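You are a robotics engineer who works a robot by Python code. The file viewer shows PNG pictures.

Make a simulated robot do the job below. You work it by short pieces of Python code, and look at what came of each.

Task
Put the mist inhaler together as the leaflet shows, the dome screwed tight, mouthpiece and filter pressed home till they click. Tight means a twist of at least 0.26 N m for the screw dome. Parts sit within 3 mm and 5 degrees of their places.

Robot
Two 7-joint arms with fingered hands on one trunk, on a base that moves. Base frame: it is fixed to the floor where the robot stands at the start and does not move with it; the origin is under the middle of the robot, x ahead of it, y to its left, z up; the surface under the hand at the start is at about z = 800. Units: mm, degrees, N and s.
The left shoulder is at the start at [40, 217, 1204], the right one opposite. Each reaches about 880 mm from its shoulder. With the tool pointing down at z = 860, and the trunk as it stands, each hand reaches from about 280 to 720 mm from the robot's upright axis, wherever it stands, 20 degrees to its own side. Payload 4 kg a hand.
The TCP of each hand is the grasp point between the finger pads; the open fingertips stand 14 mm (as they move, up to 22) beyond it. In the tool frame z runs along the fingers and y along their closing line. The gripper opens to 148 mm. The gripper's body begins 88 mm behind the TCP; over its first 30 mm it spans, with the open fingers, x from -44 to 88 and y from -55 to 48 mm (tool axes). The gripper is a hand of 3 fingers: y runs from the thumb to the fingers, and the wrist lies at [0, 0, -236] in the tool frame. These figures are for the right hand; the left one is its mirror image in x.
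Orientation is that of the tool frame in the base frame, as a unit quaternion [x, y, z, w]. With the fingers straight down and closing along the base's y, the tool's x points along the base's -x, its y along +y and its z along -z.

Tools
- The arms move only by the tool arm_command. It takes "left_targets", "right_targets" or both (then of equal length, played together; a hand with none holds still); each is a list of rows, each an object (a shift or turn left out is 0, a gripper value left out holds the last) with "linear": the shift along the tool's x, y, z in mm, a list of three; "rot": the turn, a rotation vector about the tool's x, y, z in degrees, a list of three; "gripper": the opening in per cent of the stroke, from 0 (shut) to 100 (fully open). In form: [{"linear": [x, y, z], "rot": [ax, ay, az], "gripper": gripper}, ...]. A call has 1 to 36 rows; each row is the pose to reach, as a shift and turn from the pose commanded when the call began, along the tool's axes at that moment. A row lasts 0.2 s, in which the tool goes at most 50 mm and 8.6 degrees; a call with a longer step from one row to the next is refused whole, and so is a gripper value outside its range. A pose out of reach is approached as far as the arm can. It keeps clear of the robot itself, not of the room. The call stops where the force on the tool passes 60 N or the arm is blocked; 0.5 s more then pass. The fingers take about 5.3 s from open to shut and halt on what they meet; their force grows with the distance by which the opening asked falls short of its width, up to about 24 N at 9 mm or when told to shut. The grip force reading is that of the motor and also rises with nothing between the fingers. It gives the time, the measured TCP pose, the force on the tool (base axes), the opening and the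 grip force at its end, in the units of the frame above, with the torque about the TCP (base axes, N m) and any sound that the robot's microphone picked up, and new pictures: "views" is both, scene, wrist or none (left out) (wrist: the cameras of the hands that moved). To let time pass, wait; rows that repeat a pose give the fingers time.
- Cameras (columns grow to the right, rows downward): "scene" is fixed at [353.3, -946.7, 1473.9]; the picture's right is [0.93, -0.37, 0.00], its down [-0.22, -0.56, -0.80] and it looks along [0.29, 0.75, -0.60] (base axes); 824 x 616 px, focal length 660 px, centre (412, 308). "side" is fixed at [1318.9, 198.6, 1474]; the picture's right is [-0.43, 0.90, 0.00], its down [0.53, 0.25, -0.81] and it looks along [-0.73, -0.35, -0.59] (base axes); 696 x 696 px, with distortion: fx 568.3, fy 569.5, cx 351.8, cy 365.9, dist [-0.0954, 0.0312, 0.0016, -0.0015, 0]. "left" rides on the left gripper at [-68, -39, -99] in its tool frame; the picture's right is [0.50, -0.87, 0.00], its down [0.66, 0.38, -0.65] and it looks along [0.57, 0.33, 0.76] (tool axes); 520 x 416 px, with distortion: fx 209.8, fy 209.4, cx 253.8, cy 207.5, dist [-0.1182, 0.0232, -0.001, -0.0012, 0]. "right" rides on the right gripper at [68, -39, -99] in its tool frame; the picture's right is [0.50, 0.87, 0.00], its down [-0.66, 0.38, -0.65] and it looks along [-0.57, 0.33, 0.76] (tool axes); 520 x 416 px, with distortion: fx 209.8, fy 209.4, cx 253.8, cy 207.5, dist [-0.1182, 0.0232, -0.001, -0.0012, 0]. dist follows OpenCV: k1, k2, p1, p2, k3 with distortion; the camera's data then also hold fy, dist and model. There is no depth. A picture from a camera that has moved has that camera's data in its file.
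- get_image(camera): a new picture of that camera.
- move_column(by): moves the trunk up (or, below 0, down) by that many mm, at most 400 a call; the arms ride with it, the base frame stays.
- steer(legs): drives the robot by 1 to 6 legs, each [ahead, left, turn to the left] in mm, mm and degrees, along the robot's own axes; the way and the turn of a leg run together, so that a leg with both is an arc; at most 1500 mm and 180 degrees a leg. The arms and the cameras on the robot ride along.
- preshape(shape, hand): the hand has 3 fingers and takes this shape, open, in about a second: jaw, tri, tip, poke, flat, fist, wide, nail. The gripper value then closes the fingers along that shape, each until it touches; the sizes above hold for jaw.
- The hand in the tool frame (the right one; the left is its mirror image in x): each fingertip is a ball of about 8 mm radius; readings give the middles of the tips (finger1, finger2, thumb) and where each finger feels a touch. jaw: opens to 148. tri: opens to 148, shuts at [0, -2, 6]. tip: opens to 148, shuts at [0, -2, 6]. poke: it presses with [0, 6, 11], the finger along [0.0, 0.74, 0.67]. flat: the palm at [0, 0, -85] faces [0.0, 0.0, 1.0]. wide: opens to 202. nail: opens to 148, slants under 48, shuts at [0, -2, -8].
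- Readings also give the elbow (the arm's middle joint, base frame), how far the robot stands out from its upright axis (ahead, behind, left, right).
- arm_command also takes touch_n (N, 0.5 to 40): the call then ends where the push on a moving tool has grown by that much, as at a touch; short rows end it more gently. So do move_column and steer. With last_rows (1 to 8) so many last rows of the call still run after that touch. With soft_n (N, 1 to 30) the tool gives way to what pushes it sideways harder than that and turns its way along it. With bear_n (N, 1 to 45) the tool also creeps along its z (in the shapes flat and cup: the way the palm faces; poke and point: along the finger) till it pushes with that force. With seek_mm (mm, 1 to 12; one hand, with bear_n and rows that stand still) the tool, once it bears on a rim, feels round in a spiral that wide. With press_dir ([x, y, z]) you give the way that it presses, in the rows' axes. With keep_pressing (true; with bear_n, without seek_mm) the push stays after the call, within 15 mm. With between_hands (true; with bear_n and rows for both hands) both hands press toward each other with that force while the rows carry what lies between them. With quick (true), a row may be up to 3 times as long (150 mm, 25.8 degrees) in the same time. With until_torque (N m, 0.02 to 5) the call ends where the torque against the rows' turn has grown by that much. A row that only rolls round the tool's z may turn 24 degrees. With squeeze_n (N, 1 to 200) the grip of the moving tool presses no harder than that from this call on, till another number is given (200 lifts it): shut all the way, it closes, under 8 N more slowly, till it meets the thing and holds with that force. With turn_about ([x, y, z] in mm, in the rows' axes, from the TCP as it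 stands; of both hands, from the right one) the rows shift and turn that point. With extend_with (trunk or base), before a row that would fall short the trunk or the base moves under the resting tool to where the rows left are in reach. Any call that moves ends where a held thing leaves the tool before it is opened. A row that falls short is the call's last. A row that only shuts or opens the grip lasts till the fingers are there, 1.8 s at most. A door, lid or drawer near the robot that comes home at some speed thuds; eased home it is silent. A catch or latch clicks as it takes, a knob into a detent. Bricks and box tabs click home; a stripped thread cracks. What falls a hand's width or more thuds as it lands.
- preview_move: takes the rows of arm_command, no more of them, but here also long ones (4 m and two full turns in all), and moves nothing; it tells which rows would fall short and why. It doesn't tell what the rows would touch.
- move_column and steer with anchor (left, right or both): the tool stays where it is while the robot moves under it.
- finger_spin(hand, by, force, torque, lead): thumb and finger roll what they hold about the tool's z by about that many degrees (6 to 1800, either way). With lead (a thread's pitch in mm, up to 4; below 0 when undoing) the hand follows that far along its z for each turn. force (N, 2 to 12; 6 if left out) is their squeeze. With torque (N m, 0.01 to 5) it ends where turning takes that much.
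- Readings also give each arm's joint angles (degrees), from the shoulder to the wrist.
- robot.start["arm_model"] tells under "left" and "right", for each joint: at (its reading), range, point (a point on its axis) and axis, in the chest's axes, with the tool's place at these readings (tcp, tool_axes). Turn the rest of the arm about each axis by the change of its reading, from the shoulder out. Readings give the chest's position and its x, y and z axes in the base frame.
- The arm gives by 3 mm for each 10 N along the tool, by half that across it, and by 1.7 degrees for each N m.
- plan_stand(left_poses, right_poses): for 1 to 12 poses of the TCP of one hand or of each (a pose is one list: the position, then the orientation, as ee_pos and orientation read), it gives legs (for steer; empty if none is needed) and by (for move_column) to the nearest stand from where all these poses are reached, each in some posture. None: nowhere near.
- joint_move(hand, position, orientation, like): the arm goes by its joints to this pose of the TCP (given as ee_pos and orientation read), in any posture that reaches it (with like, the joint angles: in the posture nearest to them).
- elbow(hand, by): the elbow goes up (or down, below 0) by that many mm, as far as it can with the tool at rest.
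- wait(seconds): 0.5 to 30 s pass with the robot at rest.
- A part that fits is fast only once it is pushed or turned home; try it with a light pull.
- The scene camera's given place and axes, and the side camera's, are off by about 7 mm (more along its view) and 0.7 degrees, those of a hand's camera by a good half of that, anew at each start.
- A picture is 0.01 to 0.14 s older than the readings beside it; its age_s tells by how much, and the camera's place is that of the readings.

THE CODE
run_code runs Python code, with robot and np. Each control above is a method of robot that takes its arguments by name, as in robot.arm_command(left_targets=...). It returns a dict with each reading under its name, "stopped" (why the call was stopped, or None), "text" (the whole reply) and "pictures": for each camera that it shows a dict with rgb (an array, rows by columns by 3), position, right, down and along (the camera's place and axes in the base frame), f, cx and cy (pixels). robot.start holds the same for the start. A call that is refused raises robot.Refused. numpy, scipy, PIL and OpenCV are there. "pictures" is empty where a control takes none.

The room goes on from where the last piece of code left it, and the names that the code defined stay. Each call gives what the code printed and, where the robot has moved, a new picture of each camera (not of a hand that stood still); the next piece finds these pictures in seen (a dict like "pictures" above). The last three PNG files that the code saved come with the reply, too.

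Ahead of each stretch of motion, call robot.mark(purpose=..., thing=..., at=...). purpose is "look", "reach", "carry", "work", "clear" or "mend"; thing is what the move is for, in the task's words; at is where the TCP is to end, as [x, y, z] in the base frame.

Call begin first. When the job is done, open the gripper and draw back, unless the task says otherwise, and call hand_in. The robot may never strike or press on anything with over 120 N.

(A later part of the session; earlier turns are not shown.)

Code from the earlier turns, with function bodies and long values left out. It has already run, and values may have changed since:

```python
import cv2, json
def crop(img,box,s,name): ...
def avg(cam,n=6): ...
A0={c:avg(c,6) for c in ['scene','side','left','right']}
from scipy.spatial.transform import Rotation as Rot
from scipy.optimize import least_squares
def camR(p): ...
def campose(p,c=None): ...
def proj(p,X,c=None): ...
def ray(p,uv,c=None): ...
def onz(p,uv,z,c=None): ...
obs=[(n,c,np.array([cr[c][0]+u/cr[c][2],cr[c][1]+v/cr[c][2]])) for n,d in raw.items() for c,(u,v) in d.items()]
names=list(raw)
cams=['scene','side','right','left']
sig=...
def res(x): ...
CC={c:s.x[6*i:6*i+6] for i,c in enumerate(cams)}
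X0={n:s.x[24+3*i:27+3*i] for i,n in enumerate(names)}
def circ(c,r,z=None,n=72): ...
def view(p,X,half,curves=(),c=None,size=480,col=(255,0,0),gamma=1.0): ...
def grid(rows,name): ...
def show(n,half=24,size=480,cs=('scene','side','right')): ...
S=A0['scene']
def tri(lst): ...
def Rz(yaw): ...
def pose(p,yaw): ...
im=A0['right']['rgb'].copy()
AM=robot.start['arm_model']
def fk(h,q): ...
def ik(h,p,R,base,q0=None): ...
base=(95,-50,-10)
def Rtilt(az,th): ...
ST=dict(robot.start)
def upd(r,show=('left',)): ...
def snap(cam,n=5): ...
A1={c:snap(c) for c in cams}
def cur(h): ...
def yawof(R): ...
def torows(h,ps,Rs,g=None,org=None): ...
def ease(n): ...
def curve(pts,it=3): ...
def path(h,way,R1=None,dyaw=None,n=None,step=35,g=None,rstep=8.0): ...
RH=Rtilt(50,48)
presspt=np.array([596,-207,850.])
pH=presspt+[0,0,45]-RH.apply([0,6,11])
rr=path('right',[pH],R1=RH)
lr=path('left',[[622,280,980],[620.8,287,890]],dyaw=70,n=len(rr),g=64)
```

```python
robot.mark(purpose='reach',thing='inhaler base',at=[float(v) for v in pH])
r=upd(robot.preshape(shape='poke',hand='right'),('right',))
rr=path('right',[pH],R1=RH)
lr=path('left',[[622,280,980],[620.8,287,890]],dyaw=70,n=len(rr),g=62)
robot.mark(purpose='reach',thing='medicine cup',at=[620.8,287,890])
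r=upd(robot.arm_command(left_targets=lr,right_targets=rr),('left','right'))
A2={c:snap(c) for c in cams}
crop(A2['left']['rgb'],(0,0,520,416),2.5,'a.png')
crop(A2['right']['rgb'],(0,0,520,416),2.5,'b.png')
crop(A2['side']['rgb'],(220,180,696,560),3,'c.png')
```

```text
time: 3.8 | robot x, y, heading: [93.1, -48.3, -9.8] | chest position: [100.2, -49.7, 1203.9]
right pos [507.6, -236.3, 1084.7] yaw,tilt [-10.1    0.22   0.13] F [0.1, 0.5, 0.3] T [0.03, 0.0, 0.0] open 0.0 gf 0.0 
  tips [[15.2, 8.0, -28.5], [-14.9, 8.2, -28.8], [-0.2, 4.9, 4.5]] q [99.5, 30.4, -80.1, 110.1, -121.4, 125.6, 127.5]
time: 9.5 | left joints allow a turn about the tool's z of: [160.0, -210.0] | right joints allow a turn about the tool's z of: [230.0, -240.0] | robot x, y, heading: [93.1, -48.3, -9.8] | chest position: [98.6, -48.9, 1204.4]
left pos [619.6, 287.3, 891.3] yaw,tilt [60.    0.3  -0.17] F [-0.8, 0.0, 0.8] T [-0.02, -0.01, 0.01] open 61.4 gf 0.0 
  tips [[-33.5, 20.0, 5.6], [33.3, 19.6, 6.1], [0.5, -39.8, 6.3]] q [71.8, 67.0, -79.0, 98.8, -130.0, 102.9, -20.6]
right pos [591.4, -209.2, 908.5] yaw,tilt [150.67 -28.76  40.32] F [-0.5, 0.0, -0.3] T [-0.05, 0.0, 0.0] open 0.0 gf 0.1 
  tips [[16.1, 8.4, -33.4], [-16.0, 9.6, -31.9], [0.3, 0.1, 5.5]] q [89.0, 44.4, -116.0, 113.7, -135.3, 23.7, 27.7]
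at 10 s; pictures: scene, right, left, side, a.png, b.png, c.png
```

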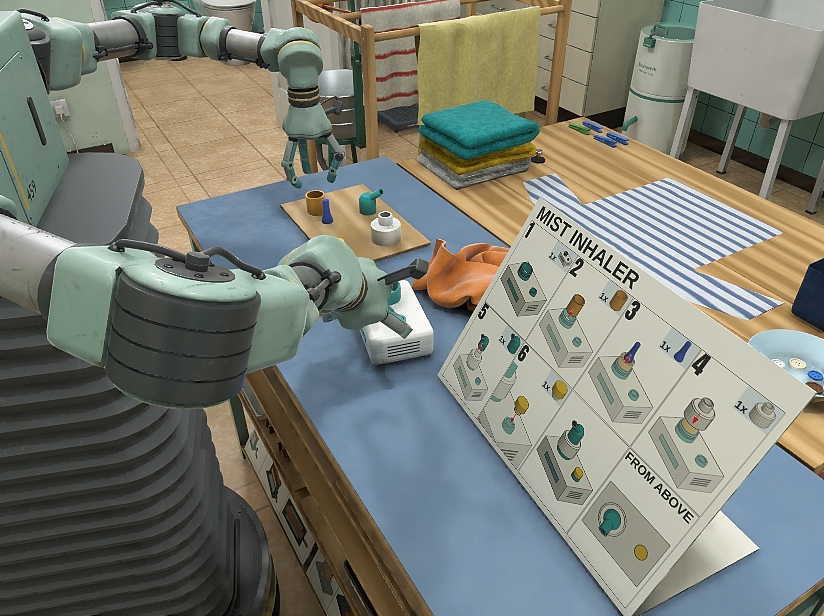

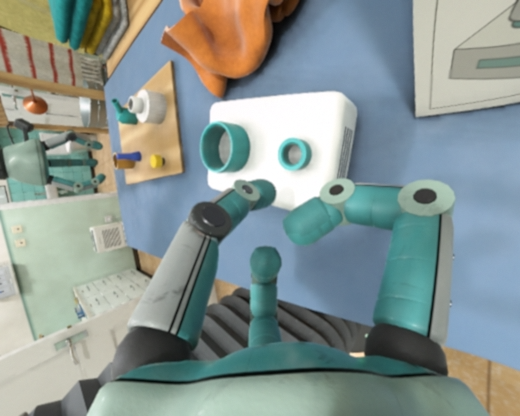

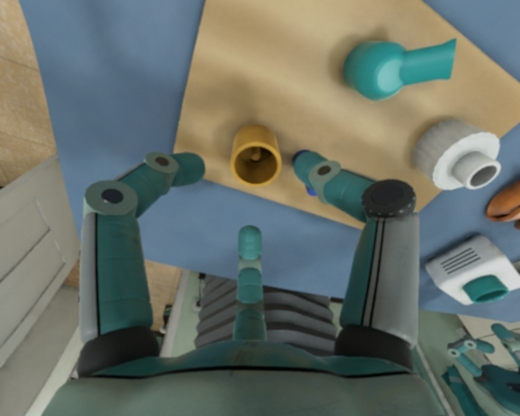

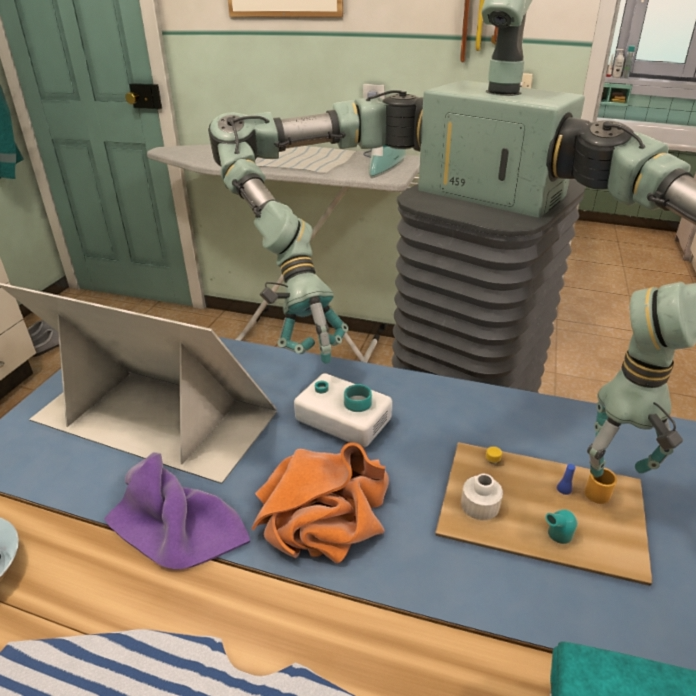

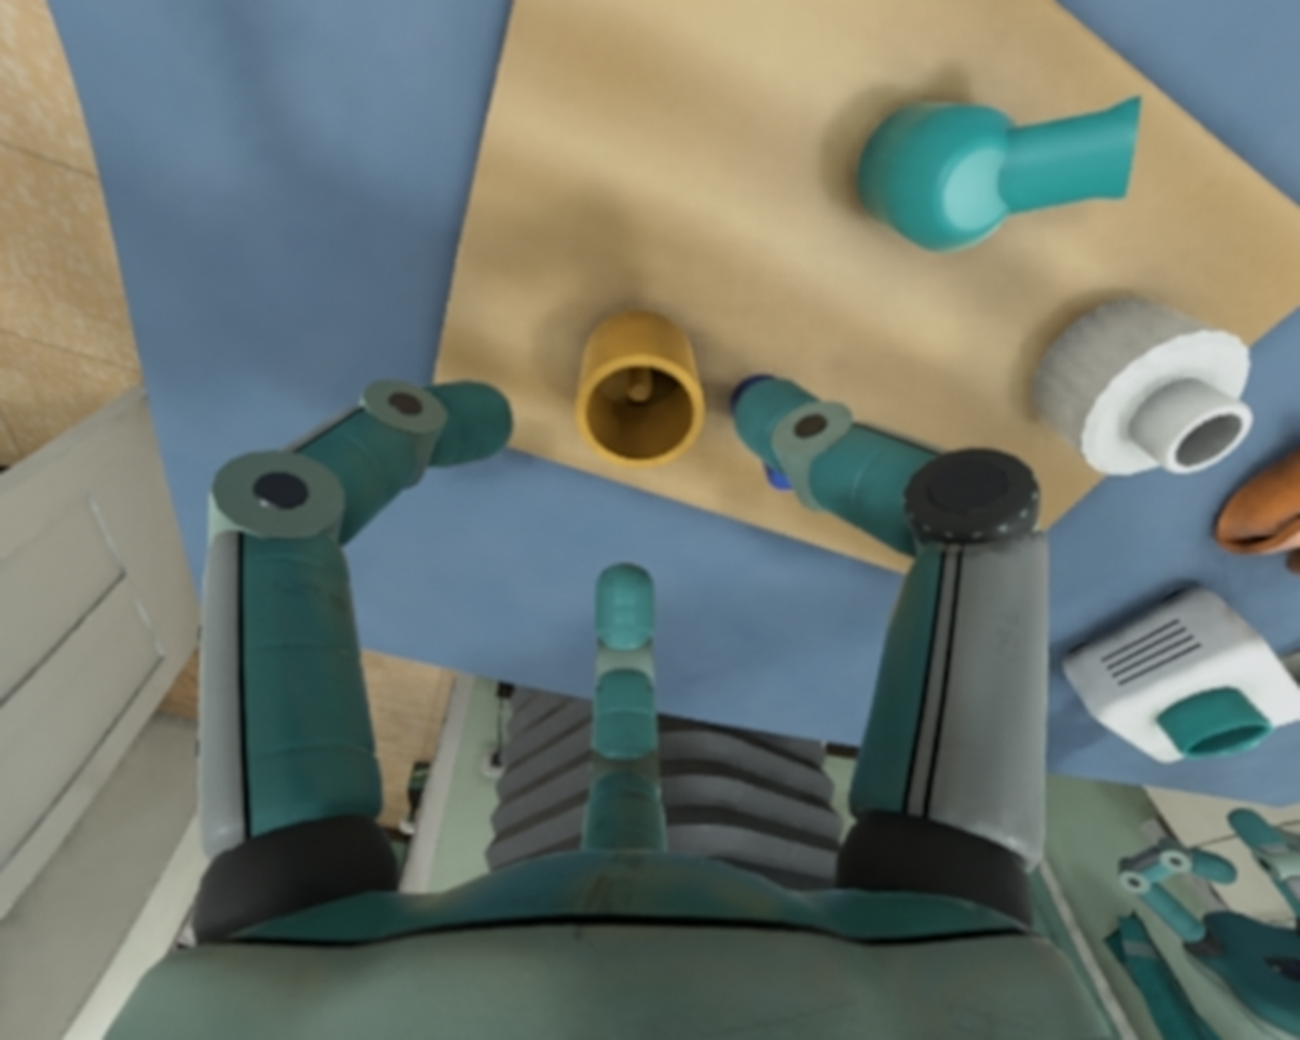

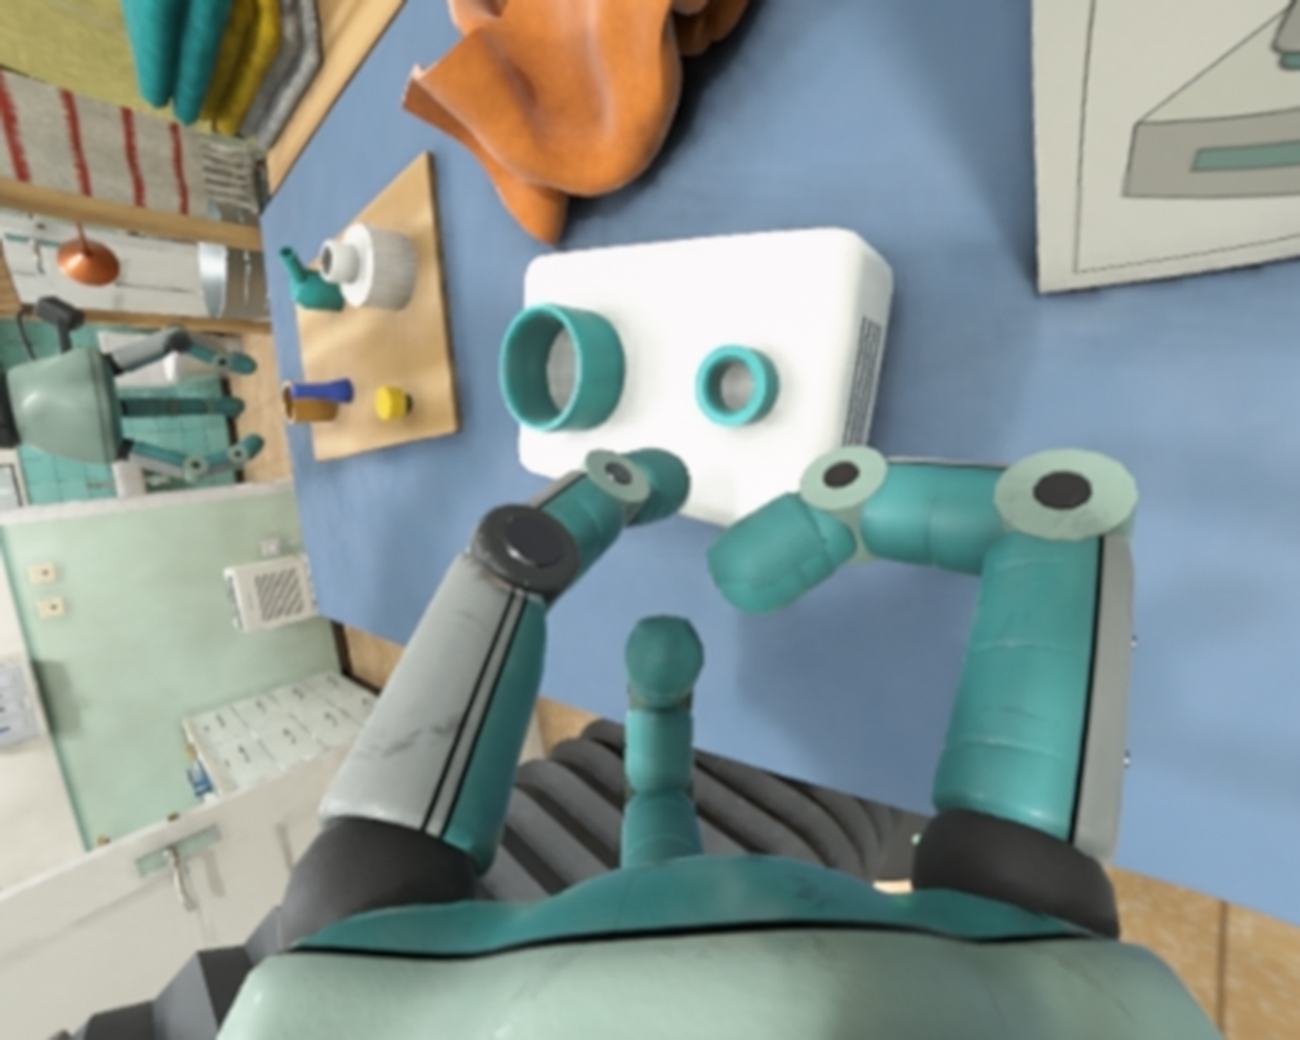

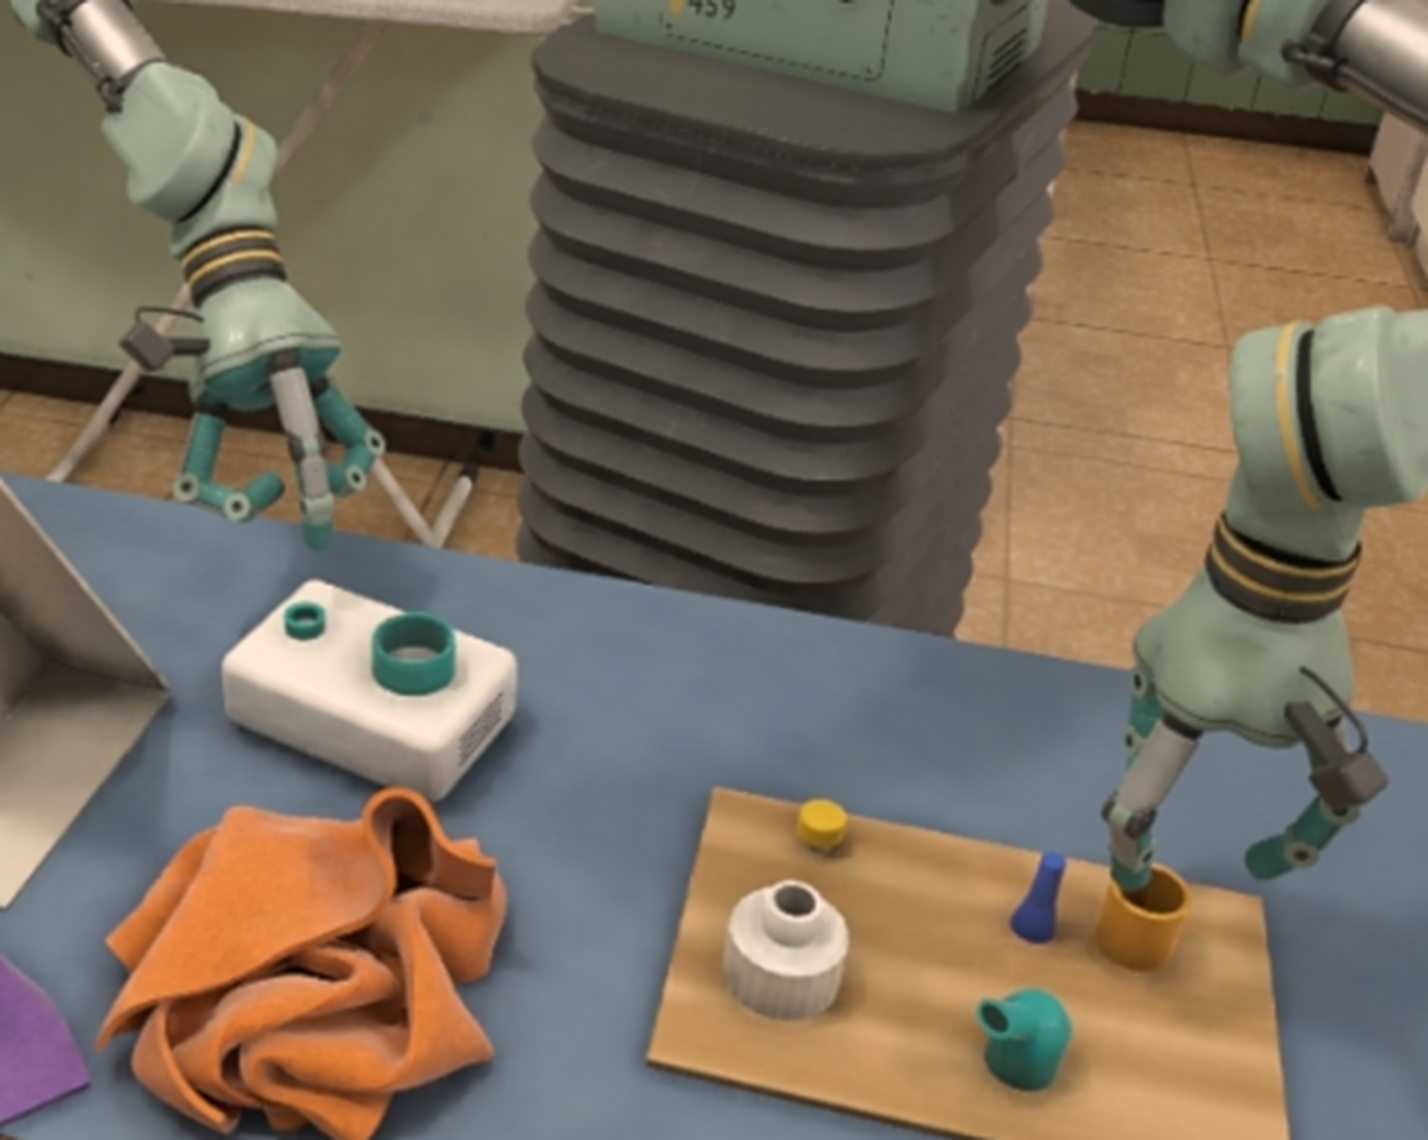

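```python
PIC={'0'+c:A0[c] for c in cams}
PIC.update({'1left':A1['left'],'1right':A1['right'],'2left':A2['left'],'2right':A2['right']})
OBS=[(n,'0'+c,uv,.45) for n,c,uv in obs if not(n=='spout' and c=='right')]
def add(k,box,d,s=.5):
    for n,(u,v) in d.items(): OBS.append((n,k,np.array([box[0]+u/box[2],box[1]+v/box[2]]),s))
add('1left',(100,0,4.5),dict(C=(340,31),D=(786,453),A=(385,901),cup=(332,797),noz=(381,729),dome=(389,347),fil=(621,537),spout=(146,498)),.4)
add('1right',(210,120,6),dict(big=(470,438),small=(250,327),D=(897,394),C=(684,735),fil=(1012,516),dome=(899,741)),.4)
add('2left',(0,0,2.5),dict(cup=(640,410),dome=(1208,438),big=(1229,738)),.6)
add('2right',(0,0,2.5),dict(big=(541,367),small=(730,386),C=(428,153),D=(456,430),A=(315,460),dome=(329,263),fil=(383,403)),.6)
rad=dict(cup=20,noz=6,dome=10,fil=12,big=23,small=11)
def ctr(p,n,X,c):
    if n not in rad: return proj(p,X,c)[0]
    q=proj(p,circ(X,rad[n],n=49),c); return (q.max(0)+q.min(0))/2
def BA():
    global CC,X0,PC
    hp=[k for k in PIC if PIC[k]['cam'] in('left','right')]
    n0=24+3*len(names)
    def un(x):
        C={c:x[6*i:6*i+6] for i,c in enumerate(cams)}; X={n:x[24+3*i:27+3*i] for i,n in enumerate(names)}
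        E={k:x[n0+6*i:n0+6*i+6] for i,k in enumerate(hp)}
        return C,X,E,{k:C[PIC[k]['cam']]+E.get(k,0) for k in PIC}
    def res(x):
        C,X,E,Q=un(x)
        r=[(ctr(PIC[k],n,X[n],Q[k])-uv)/s for n,k,uv,s in OBS]
        r+=[C[c]/np.array(sig[c]) for c in cams]+[E[k]/np.array([.5,.5,.5,.1,.1,.1]) for k in hp]
        r+=[np.array([X[k][2]-X['A'][2] for k in 'BCD'])/.2]
        return np.concatenate(r)
    s=least_squares(res,np.r_[np.concatenate([CC[c] for c in cams]),np.concatenate([X0[n] for n in names]),np.zeros(6*len(hp))])
    CC,X,E,PC=un(s.x); X0.update(X); sd=np.sqrt(np.diag(np.linalg.inv(s.jac.T@s.jac)))
    print('cost',s.cost,len(s.fun)-len(s.x))
    for i,c in enumerate(cams): print(c,CC[c],sd[6*i:6*i+6])
    for i,n in enumerate(names): print(n,X0[n],sd[24+3*i:27+3*i])
    for k in hp: print(k,E[k])
    for n,k,uv,sg in OBS:
        e=ctr(PIC[k],n,X0[n],PC[k])-uv
        if np.abs(e).max()>.6: print(n,k,e)
BA()
for k in PIC:
    p=PIC[k]; h=p['cam']
    if h in('left','right'):
        print(k,p[h+'_R'].inv().apply(p['position']-p[h+'_p']),np.round(p[h+'_R'].inv().apply(p['along']),4).tolist(),np.round(p[h+'_R'].inv().apply(p['right']),4).tolist())
def ball(p,X,r,c=None,n=30):
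    R,t=campose(p,c); d=X-t; L=np.linalg.norm(d); d=d/L; a=np.cross(d,[.3,.2,.9]); a/=np.linalg.norm(a); b=np.cross(d,a)
    an=np.linspace(0,2*np.pi,n); rr=r*np.sqrt(1-r*r/L/L)
    return X-d*r*r/L+rr*(np.outer(np.cos(an),a)+np.outer(np.sin(an),b))
def tipsW(p,h): return p[h+'_p']+p[h+'_R'].apply(p[h+'_tips'])
grid([[view(PIC[k],T,30,[ball(PIC[k],T,8,CC['left'])],CC['left'],400) for T in tipsW(PIC[k],'left')] for k in('0left','2left')],'a.png')
grid([[view(p,T,14,[ball(p,T,8,CC[p['cam']])],CC[p['cam']],240) for h in('left','right') for T in tipsW(p,h)] for p in(A0['side'],A1['side'],A2['side'],A0['scene'],A2['scene'])],'b.png')
```

```text
cost 25.043946539514753 88
scene [-2.66  3.77 -4.84  0.16 -0.06  0.37] [2.79 2.72 4.76 0.14 0.14 0.18]
side [-0.09 -0.19  1.76  0.45 -0.47 -0.1 ] [3.08 3.38 2.94 0.2  0.18 0.13]
right [-5.4  -0.29 -1.91  0.09  0.23 -0.05] [0.91 1.03 1.96 0.12 0.11 0.13]
left [ 2.91 -0.04 -1.28 -0.06  0.28  0.01] [1.08 1.46 1.61 0.16 0.15 0.13]
A [554.08 344.53 805.84] [0.96 1.33 1.71]
B [751.04 371.98 805.85] [1.22 1.44 1.72]
C [793.31  76.78 805.82] [0.89 1.03 1.71]
D [596.55  48.47 805.81] [0.71 0.9  1.71]
cup [618.96 281.95 846.84] [0.82 1.01 1.74]
noz [628.79 233.2  855.31] [0.83 1.05 1.78]
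dome [715.99 120.32 860.84] [0.76 0.95 1.72]
fil [616.86 113.45 828.63] [0.74 0.96 1.76]
big [ 627.83 -126.75  876.23] [0.68 0.91 1.76]
small [ 620.46 -201.86  863.61] [0.71 0.95 1.85]
spout [744.54 223.64 856.23] [0.96 1.13 1.78]
0right [-0.21 -0.13 -0.25  0.04 -0.04  0.02]
0left [-0.02 -0.2  -0.21  0.06 -0.03  0.01]
1left [ 0.04  0.27  0.48 -0.09  0.05 -0.05]
1right [-0.    0.1   0.07  0.   -0.03  0.02]
2left [ 0.1  -0.07 -0.28  0.02  0.03  0.04]
2right [-0.    0.02  0.15 -0.03  0.1  -0.05]
A 2right [1.01 0.9 ]
0right [  68.12  -40.03 -100.86] [-0.5659, 0.3242, 0.758] [0.4995, 0.8663, 0.0025]
0left [-68.   -39.9  -98.94] [0.5658, 0.3265, 0.7571] [0.4991, -0.8665, 0.0008]
1left [-68.67 -40.1  -98.31] [0.5661, 0.3269, 0.7568] [0.4995, -0.8663, 0.0004]
1right [ 69.58 -39.9  -99.55] [-0.5675, 0.3251, 0.7564] [0.4987, 0.8667, 0.0016]
2left [-67.26 -37.48 -98.66] [0.5645, 0.3265, 0.7581] [0.5003, -0.8658, 0.0004]
2right [  68.54  -40.11 -100.2 ] [-0.569, 0.3241, 0.7559] [0.4963, 0.8682, 0.0014]
at 10 s; pictures: a.png, b.png
```

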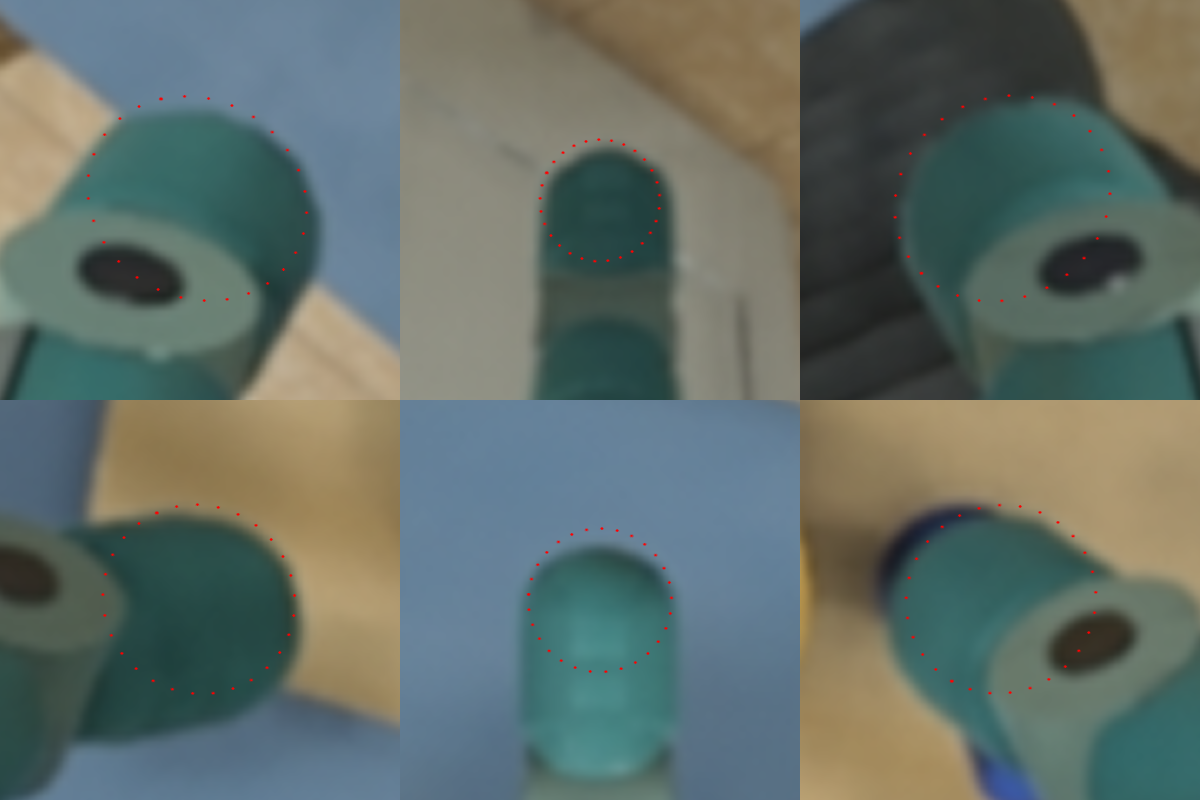

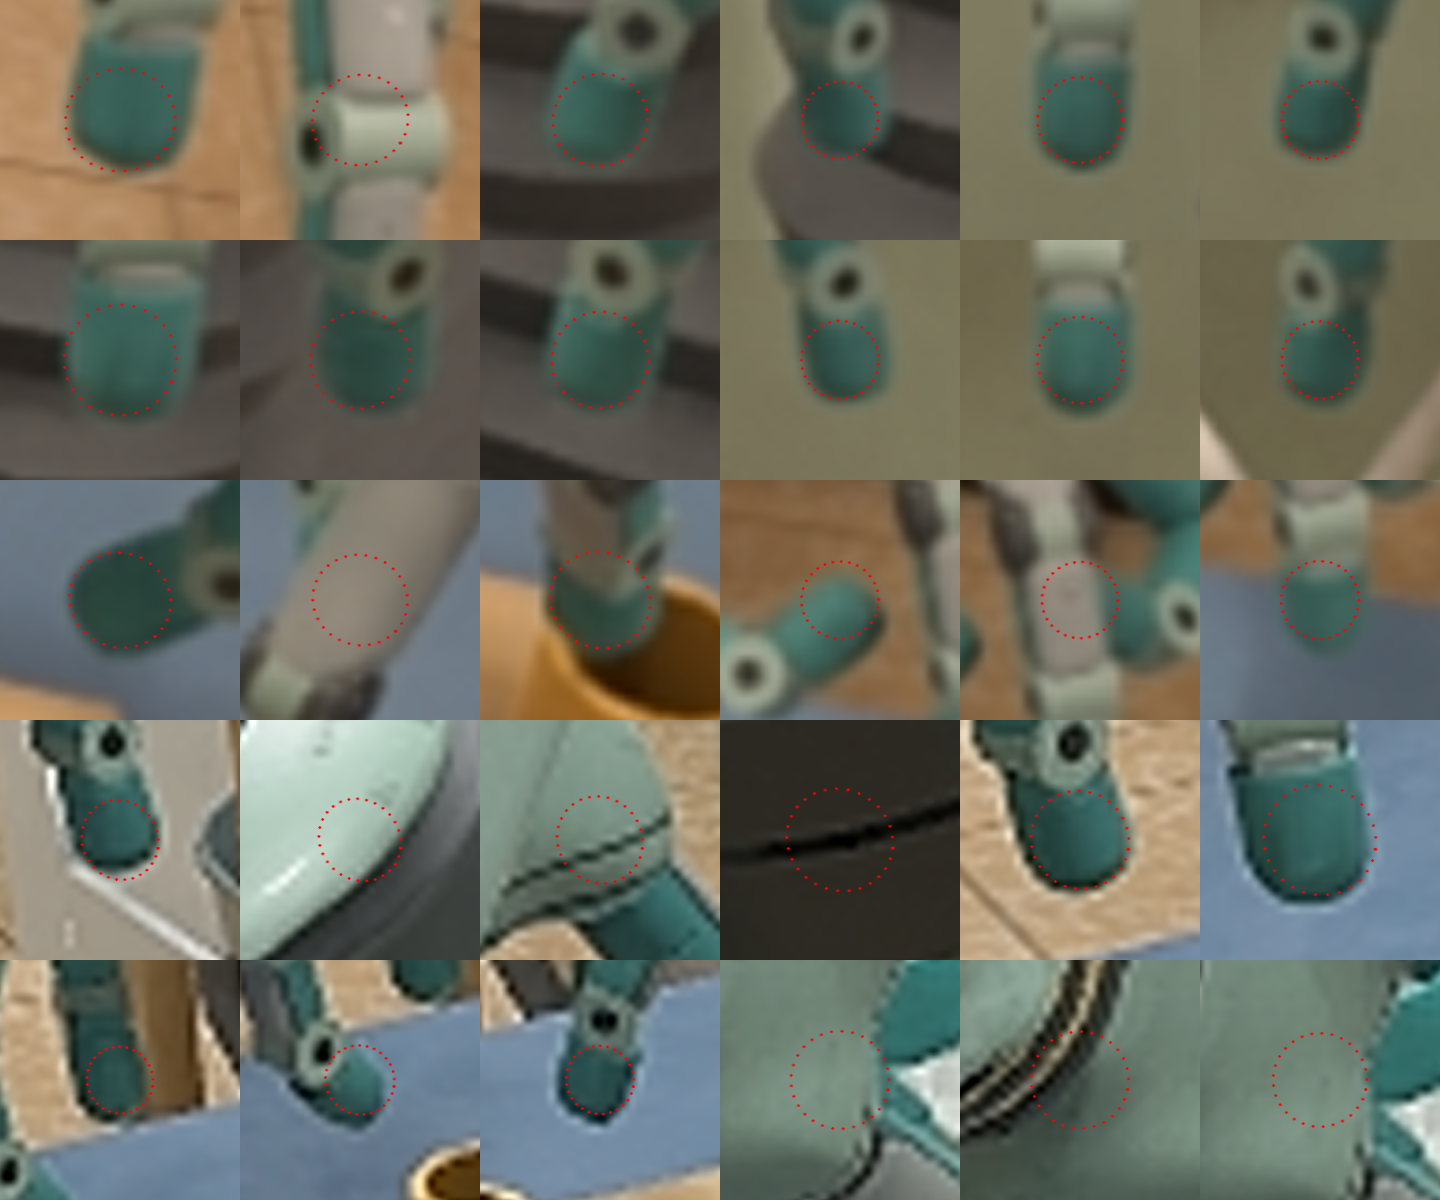

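```python
def mount(h):
    s=-1 if h=='left' else 1
    al=np.array([-s*.566,.3268,.757]); al/=np.linalg.norm(al); ri=np.array([.5,s*.866,0]); ri/=np.linalg.norm(ri); dn=np.cross(al,ri)
    return np.array([s*68,-39.26,-99]),Rot.from_matrix(np.c_[ri,dn,al])
def tcp_of(p,h=None):
    h=h or p['cam']; t,M=mount(h); R=Rot.from_matrix(camR(p))*M.inv()
    return np.array(p['position'])-R.apply(t),R
def cur(h):
    return tcp_of(robot.get_image(camera=h)['pictures'][h],h)
def showcur(h='left'):
    p,R=cur(h); print('cam-tcp',h,p,(R*Rot.from_quat([0,1,0,0]).inv()).as_euler('zyx',degrees=True)); return p,R
for k in PIC:
    if PIC[k]['cam'] in('left','right'):
        p,R=tcp_of(PIC[k]); print(k,p,(R*Rot.from_quat([0,1,0,0]).inv()).as_euler('zyx',degrees=True))
showcur()
tgt=[X0['cup'][0],X0['cup'][1],845.]
robot.mark(purpose='reach',thing='medicine cup',at=[float(v) for v in tgt])
rows=path('left',[tgt],dyaw=0,n=4,g=52)
last=dict(rows[-1]); last['gripper']=0
r=upd(robot.arm_command(left_targets=rows+[last],squeeze_n=14))
showcur()
A3={c:snap(c) for c in ['left','side','scene']}
crop(A3['left']['rgb'],(130,110,390,318),5,'a.png')
```

```text
0right [ 437.98 -111.21 1085.83] [-0.14  0.01  0.06]
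0left [ 507.62  213.64 1095.12] [0.06 0.08 0.03]
1left [ 632.     72.48 1095.53] [-9.95  0.01 -0.08]
1right [ 504.8  -234.89 1086.42] [-10.18   0.04  -0.07]
2left [617.81 287.69 890.83] [59.98  0.22 -0.1 ]
2right [ 591.39 -209.46  910.27] [150.47 -28.66  40.41]
cam-tcp left [617.81 287.69 890.83] [59.98  0.22 -0.1 ]
time: 12.0 | left joints allow a turn about the tool's z of: [160.0, -210.0] | robot x, y, heading: [93.1, -48.3, -9.8] | chest position: [98.8, -48.8, 1204.4]
left pos [620.1, 281.0, 845.5] yaw,tilt [60.   -0.34  0.33] F [0.1, 0.4, -0.7] T [0.03, 0.0, -0.01] open 33.3 gf 13.5 
  tips [[-22.4, 12.9, 5.9], [22.3, 13.0, 4.9], [0.5, -23.1, 5.9]] q [66.0, 65.0, -79.0, 97.0, -131.0, 96.1, -17.0]
   left_touch: [[-17.3, 10.2, 6.7], [17.6, 9.9, 4.8], [-0.1, -18.0, 5.9]]
cam-tcp left [619.85 282.54 844.  ] [60.05 -0.36  0.27]
at 12 s; pictures: scene, left, side, a.png
```

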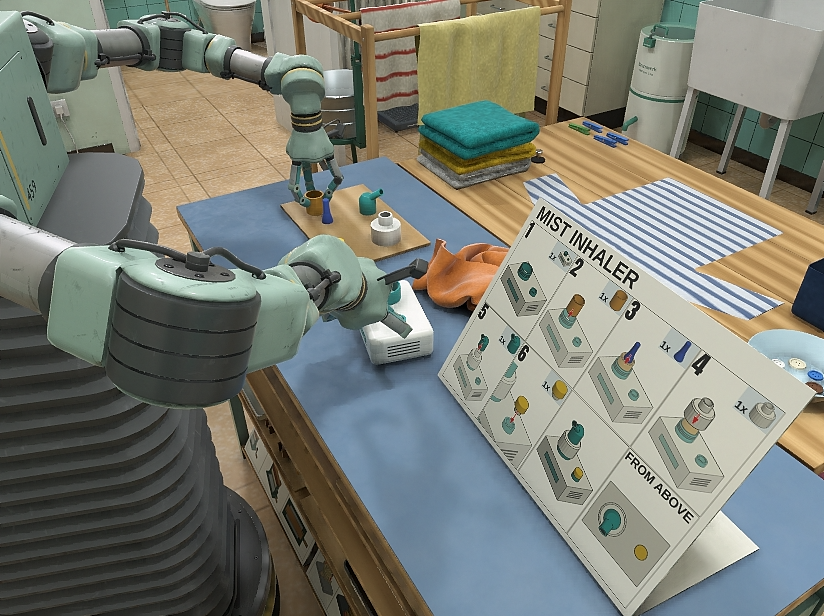

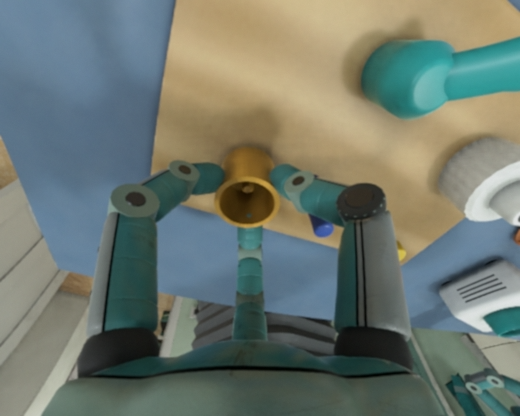

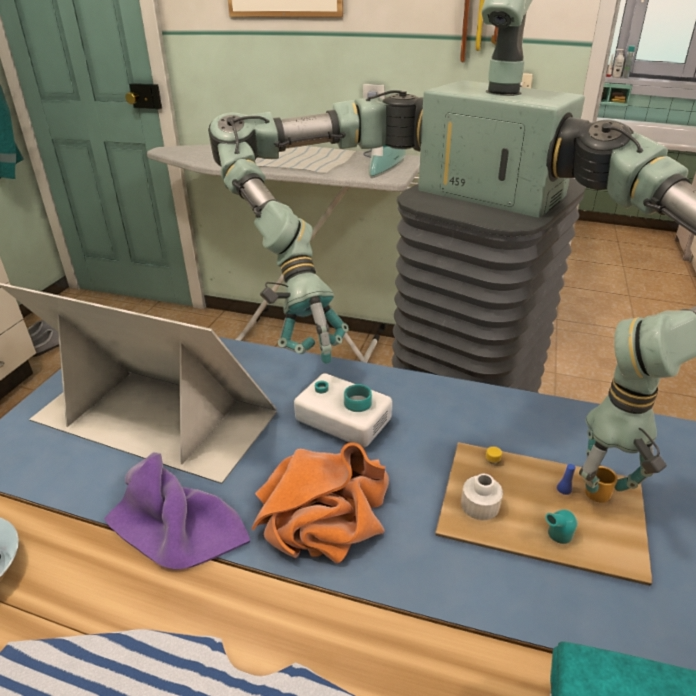

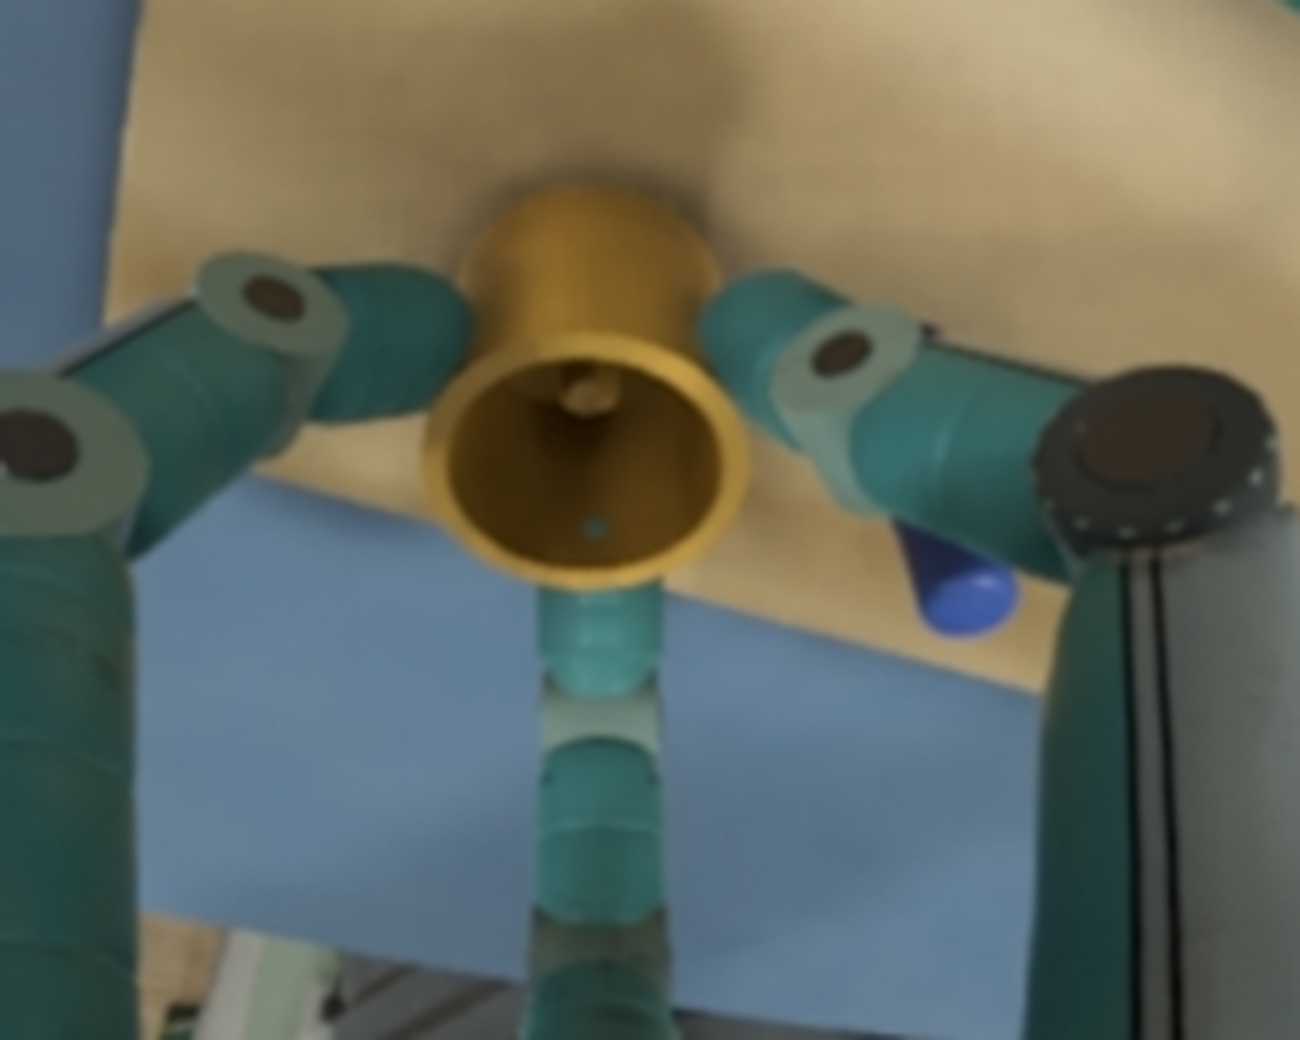

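```python
off=Rz(60).apply([0,1.6,0])
tgt=np.array([X0['big'][0],X0['big'][1],922.])-off
p0,_=cur('left')
robot.mark(purpose='carry',thing='medicine cup',at=[float(v) for v in tgt])
rows=path('left',[[p0[0],p0[1],950],[tgt[0],tgt[1],950],tgt],dyaw=0,step=38)
print(robot.preview_move(left_targets=rows)['text'])
r=upd(robot.arm_command(left_targets=rows))
showcur()
A4={c:snap(c) for c in cams}
crop(A4['left']['rgb'],(130,60,390,268),5,'a.png')
crop(A4['right']['rgb'],(110,60,370,268),5,'b.png')
crop(A4['side']['rgb'],(280,300,430,450),7,'c.png')
```

```text
every row is in reach
left fingertips at the last pose, as now bent (base frame): [[630.0, -103.0, 919.0], [608.0, -141.0, 920.0], [650.0, -140.0, 919.0]]
time: 16.2 | left joints allow a turn about the tool's z of: [190.0, -180.0] | robot x, y, heading: [93.1, -48.3, -9.8] | chest position: [100.4, -51.6, 1204.5]
left pos [630.3, -128.8, 925.7] yaw,tilt [60.   -0.16 -0.04] F [0.1, -0.1, -0.1] T [0.0, -0.02, 0.01] open 33.6 gf 13.7 
  tips [[-22.4, 12.9, 5.9], [22.3, 13.0, 4.9], [0.5, -23.1, 5.9]] q [80.0, 11.5, -81.1, 79.7, -140.1, 116.2, 8.2]
   left_touch: [[-17.3, 10.3, 6.3], [16.6, 9.6, 4.9], [0.3, -17.6, 6.4]]
cam-tcp left [ 629.3  -128.94  924.86] [59.99 -0.18 -0.11]
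at 16 s; pictures: scene, left, side, a.png, b.png, c.png
```

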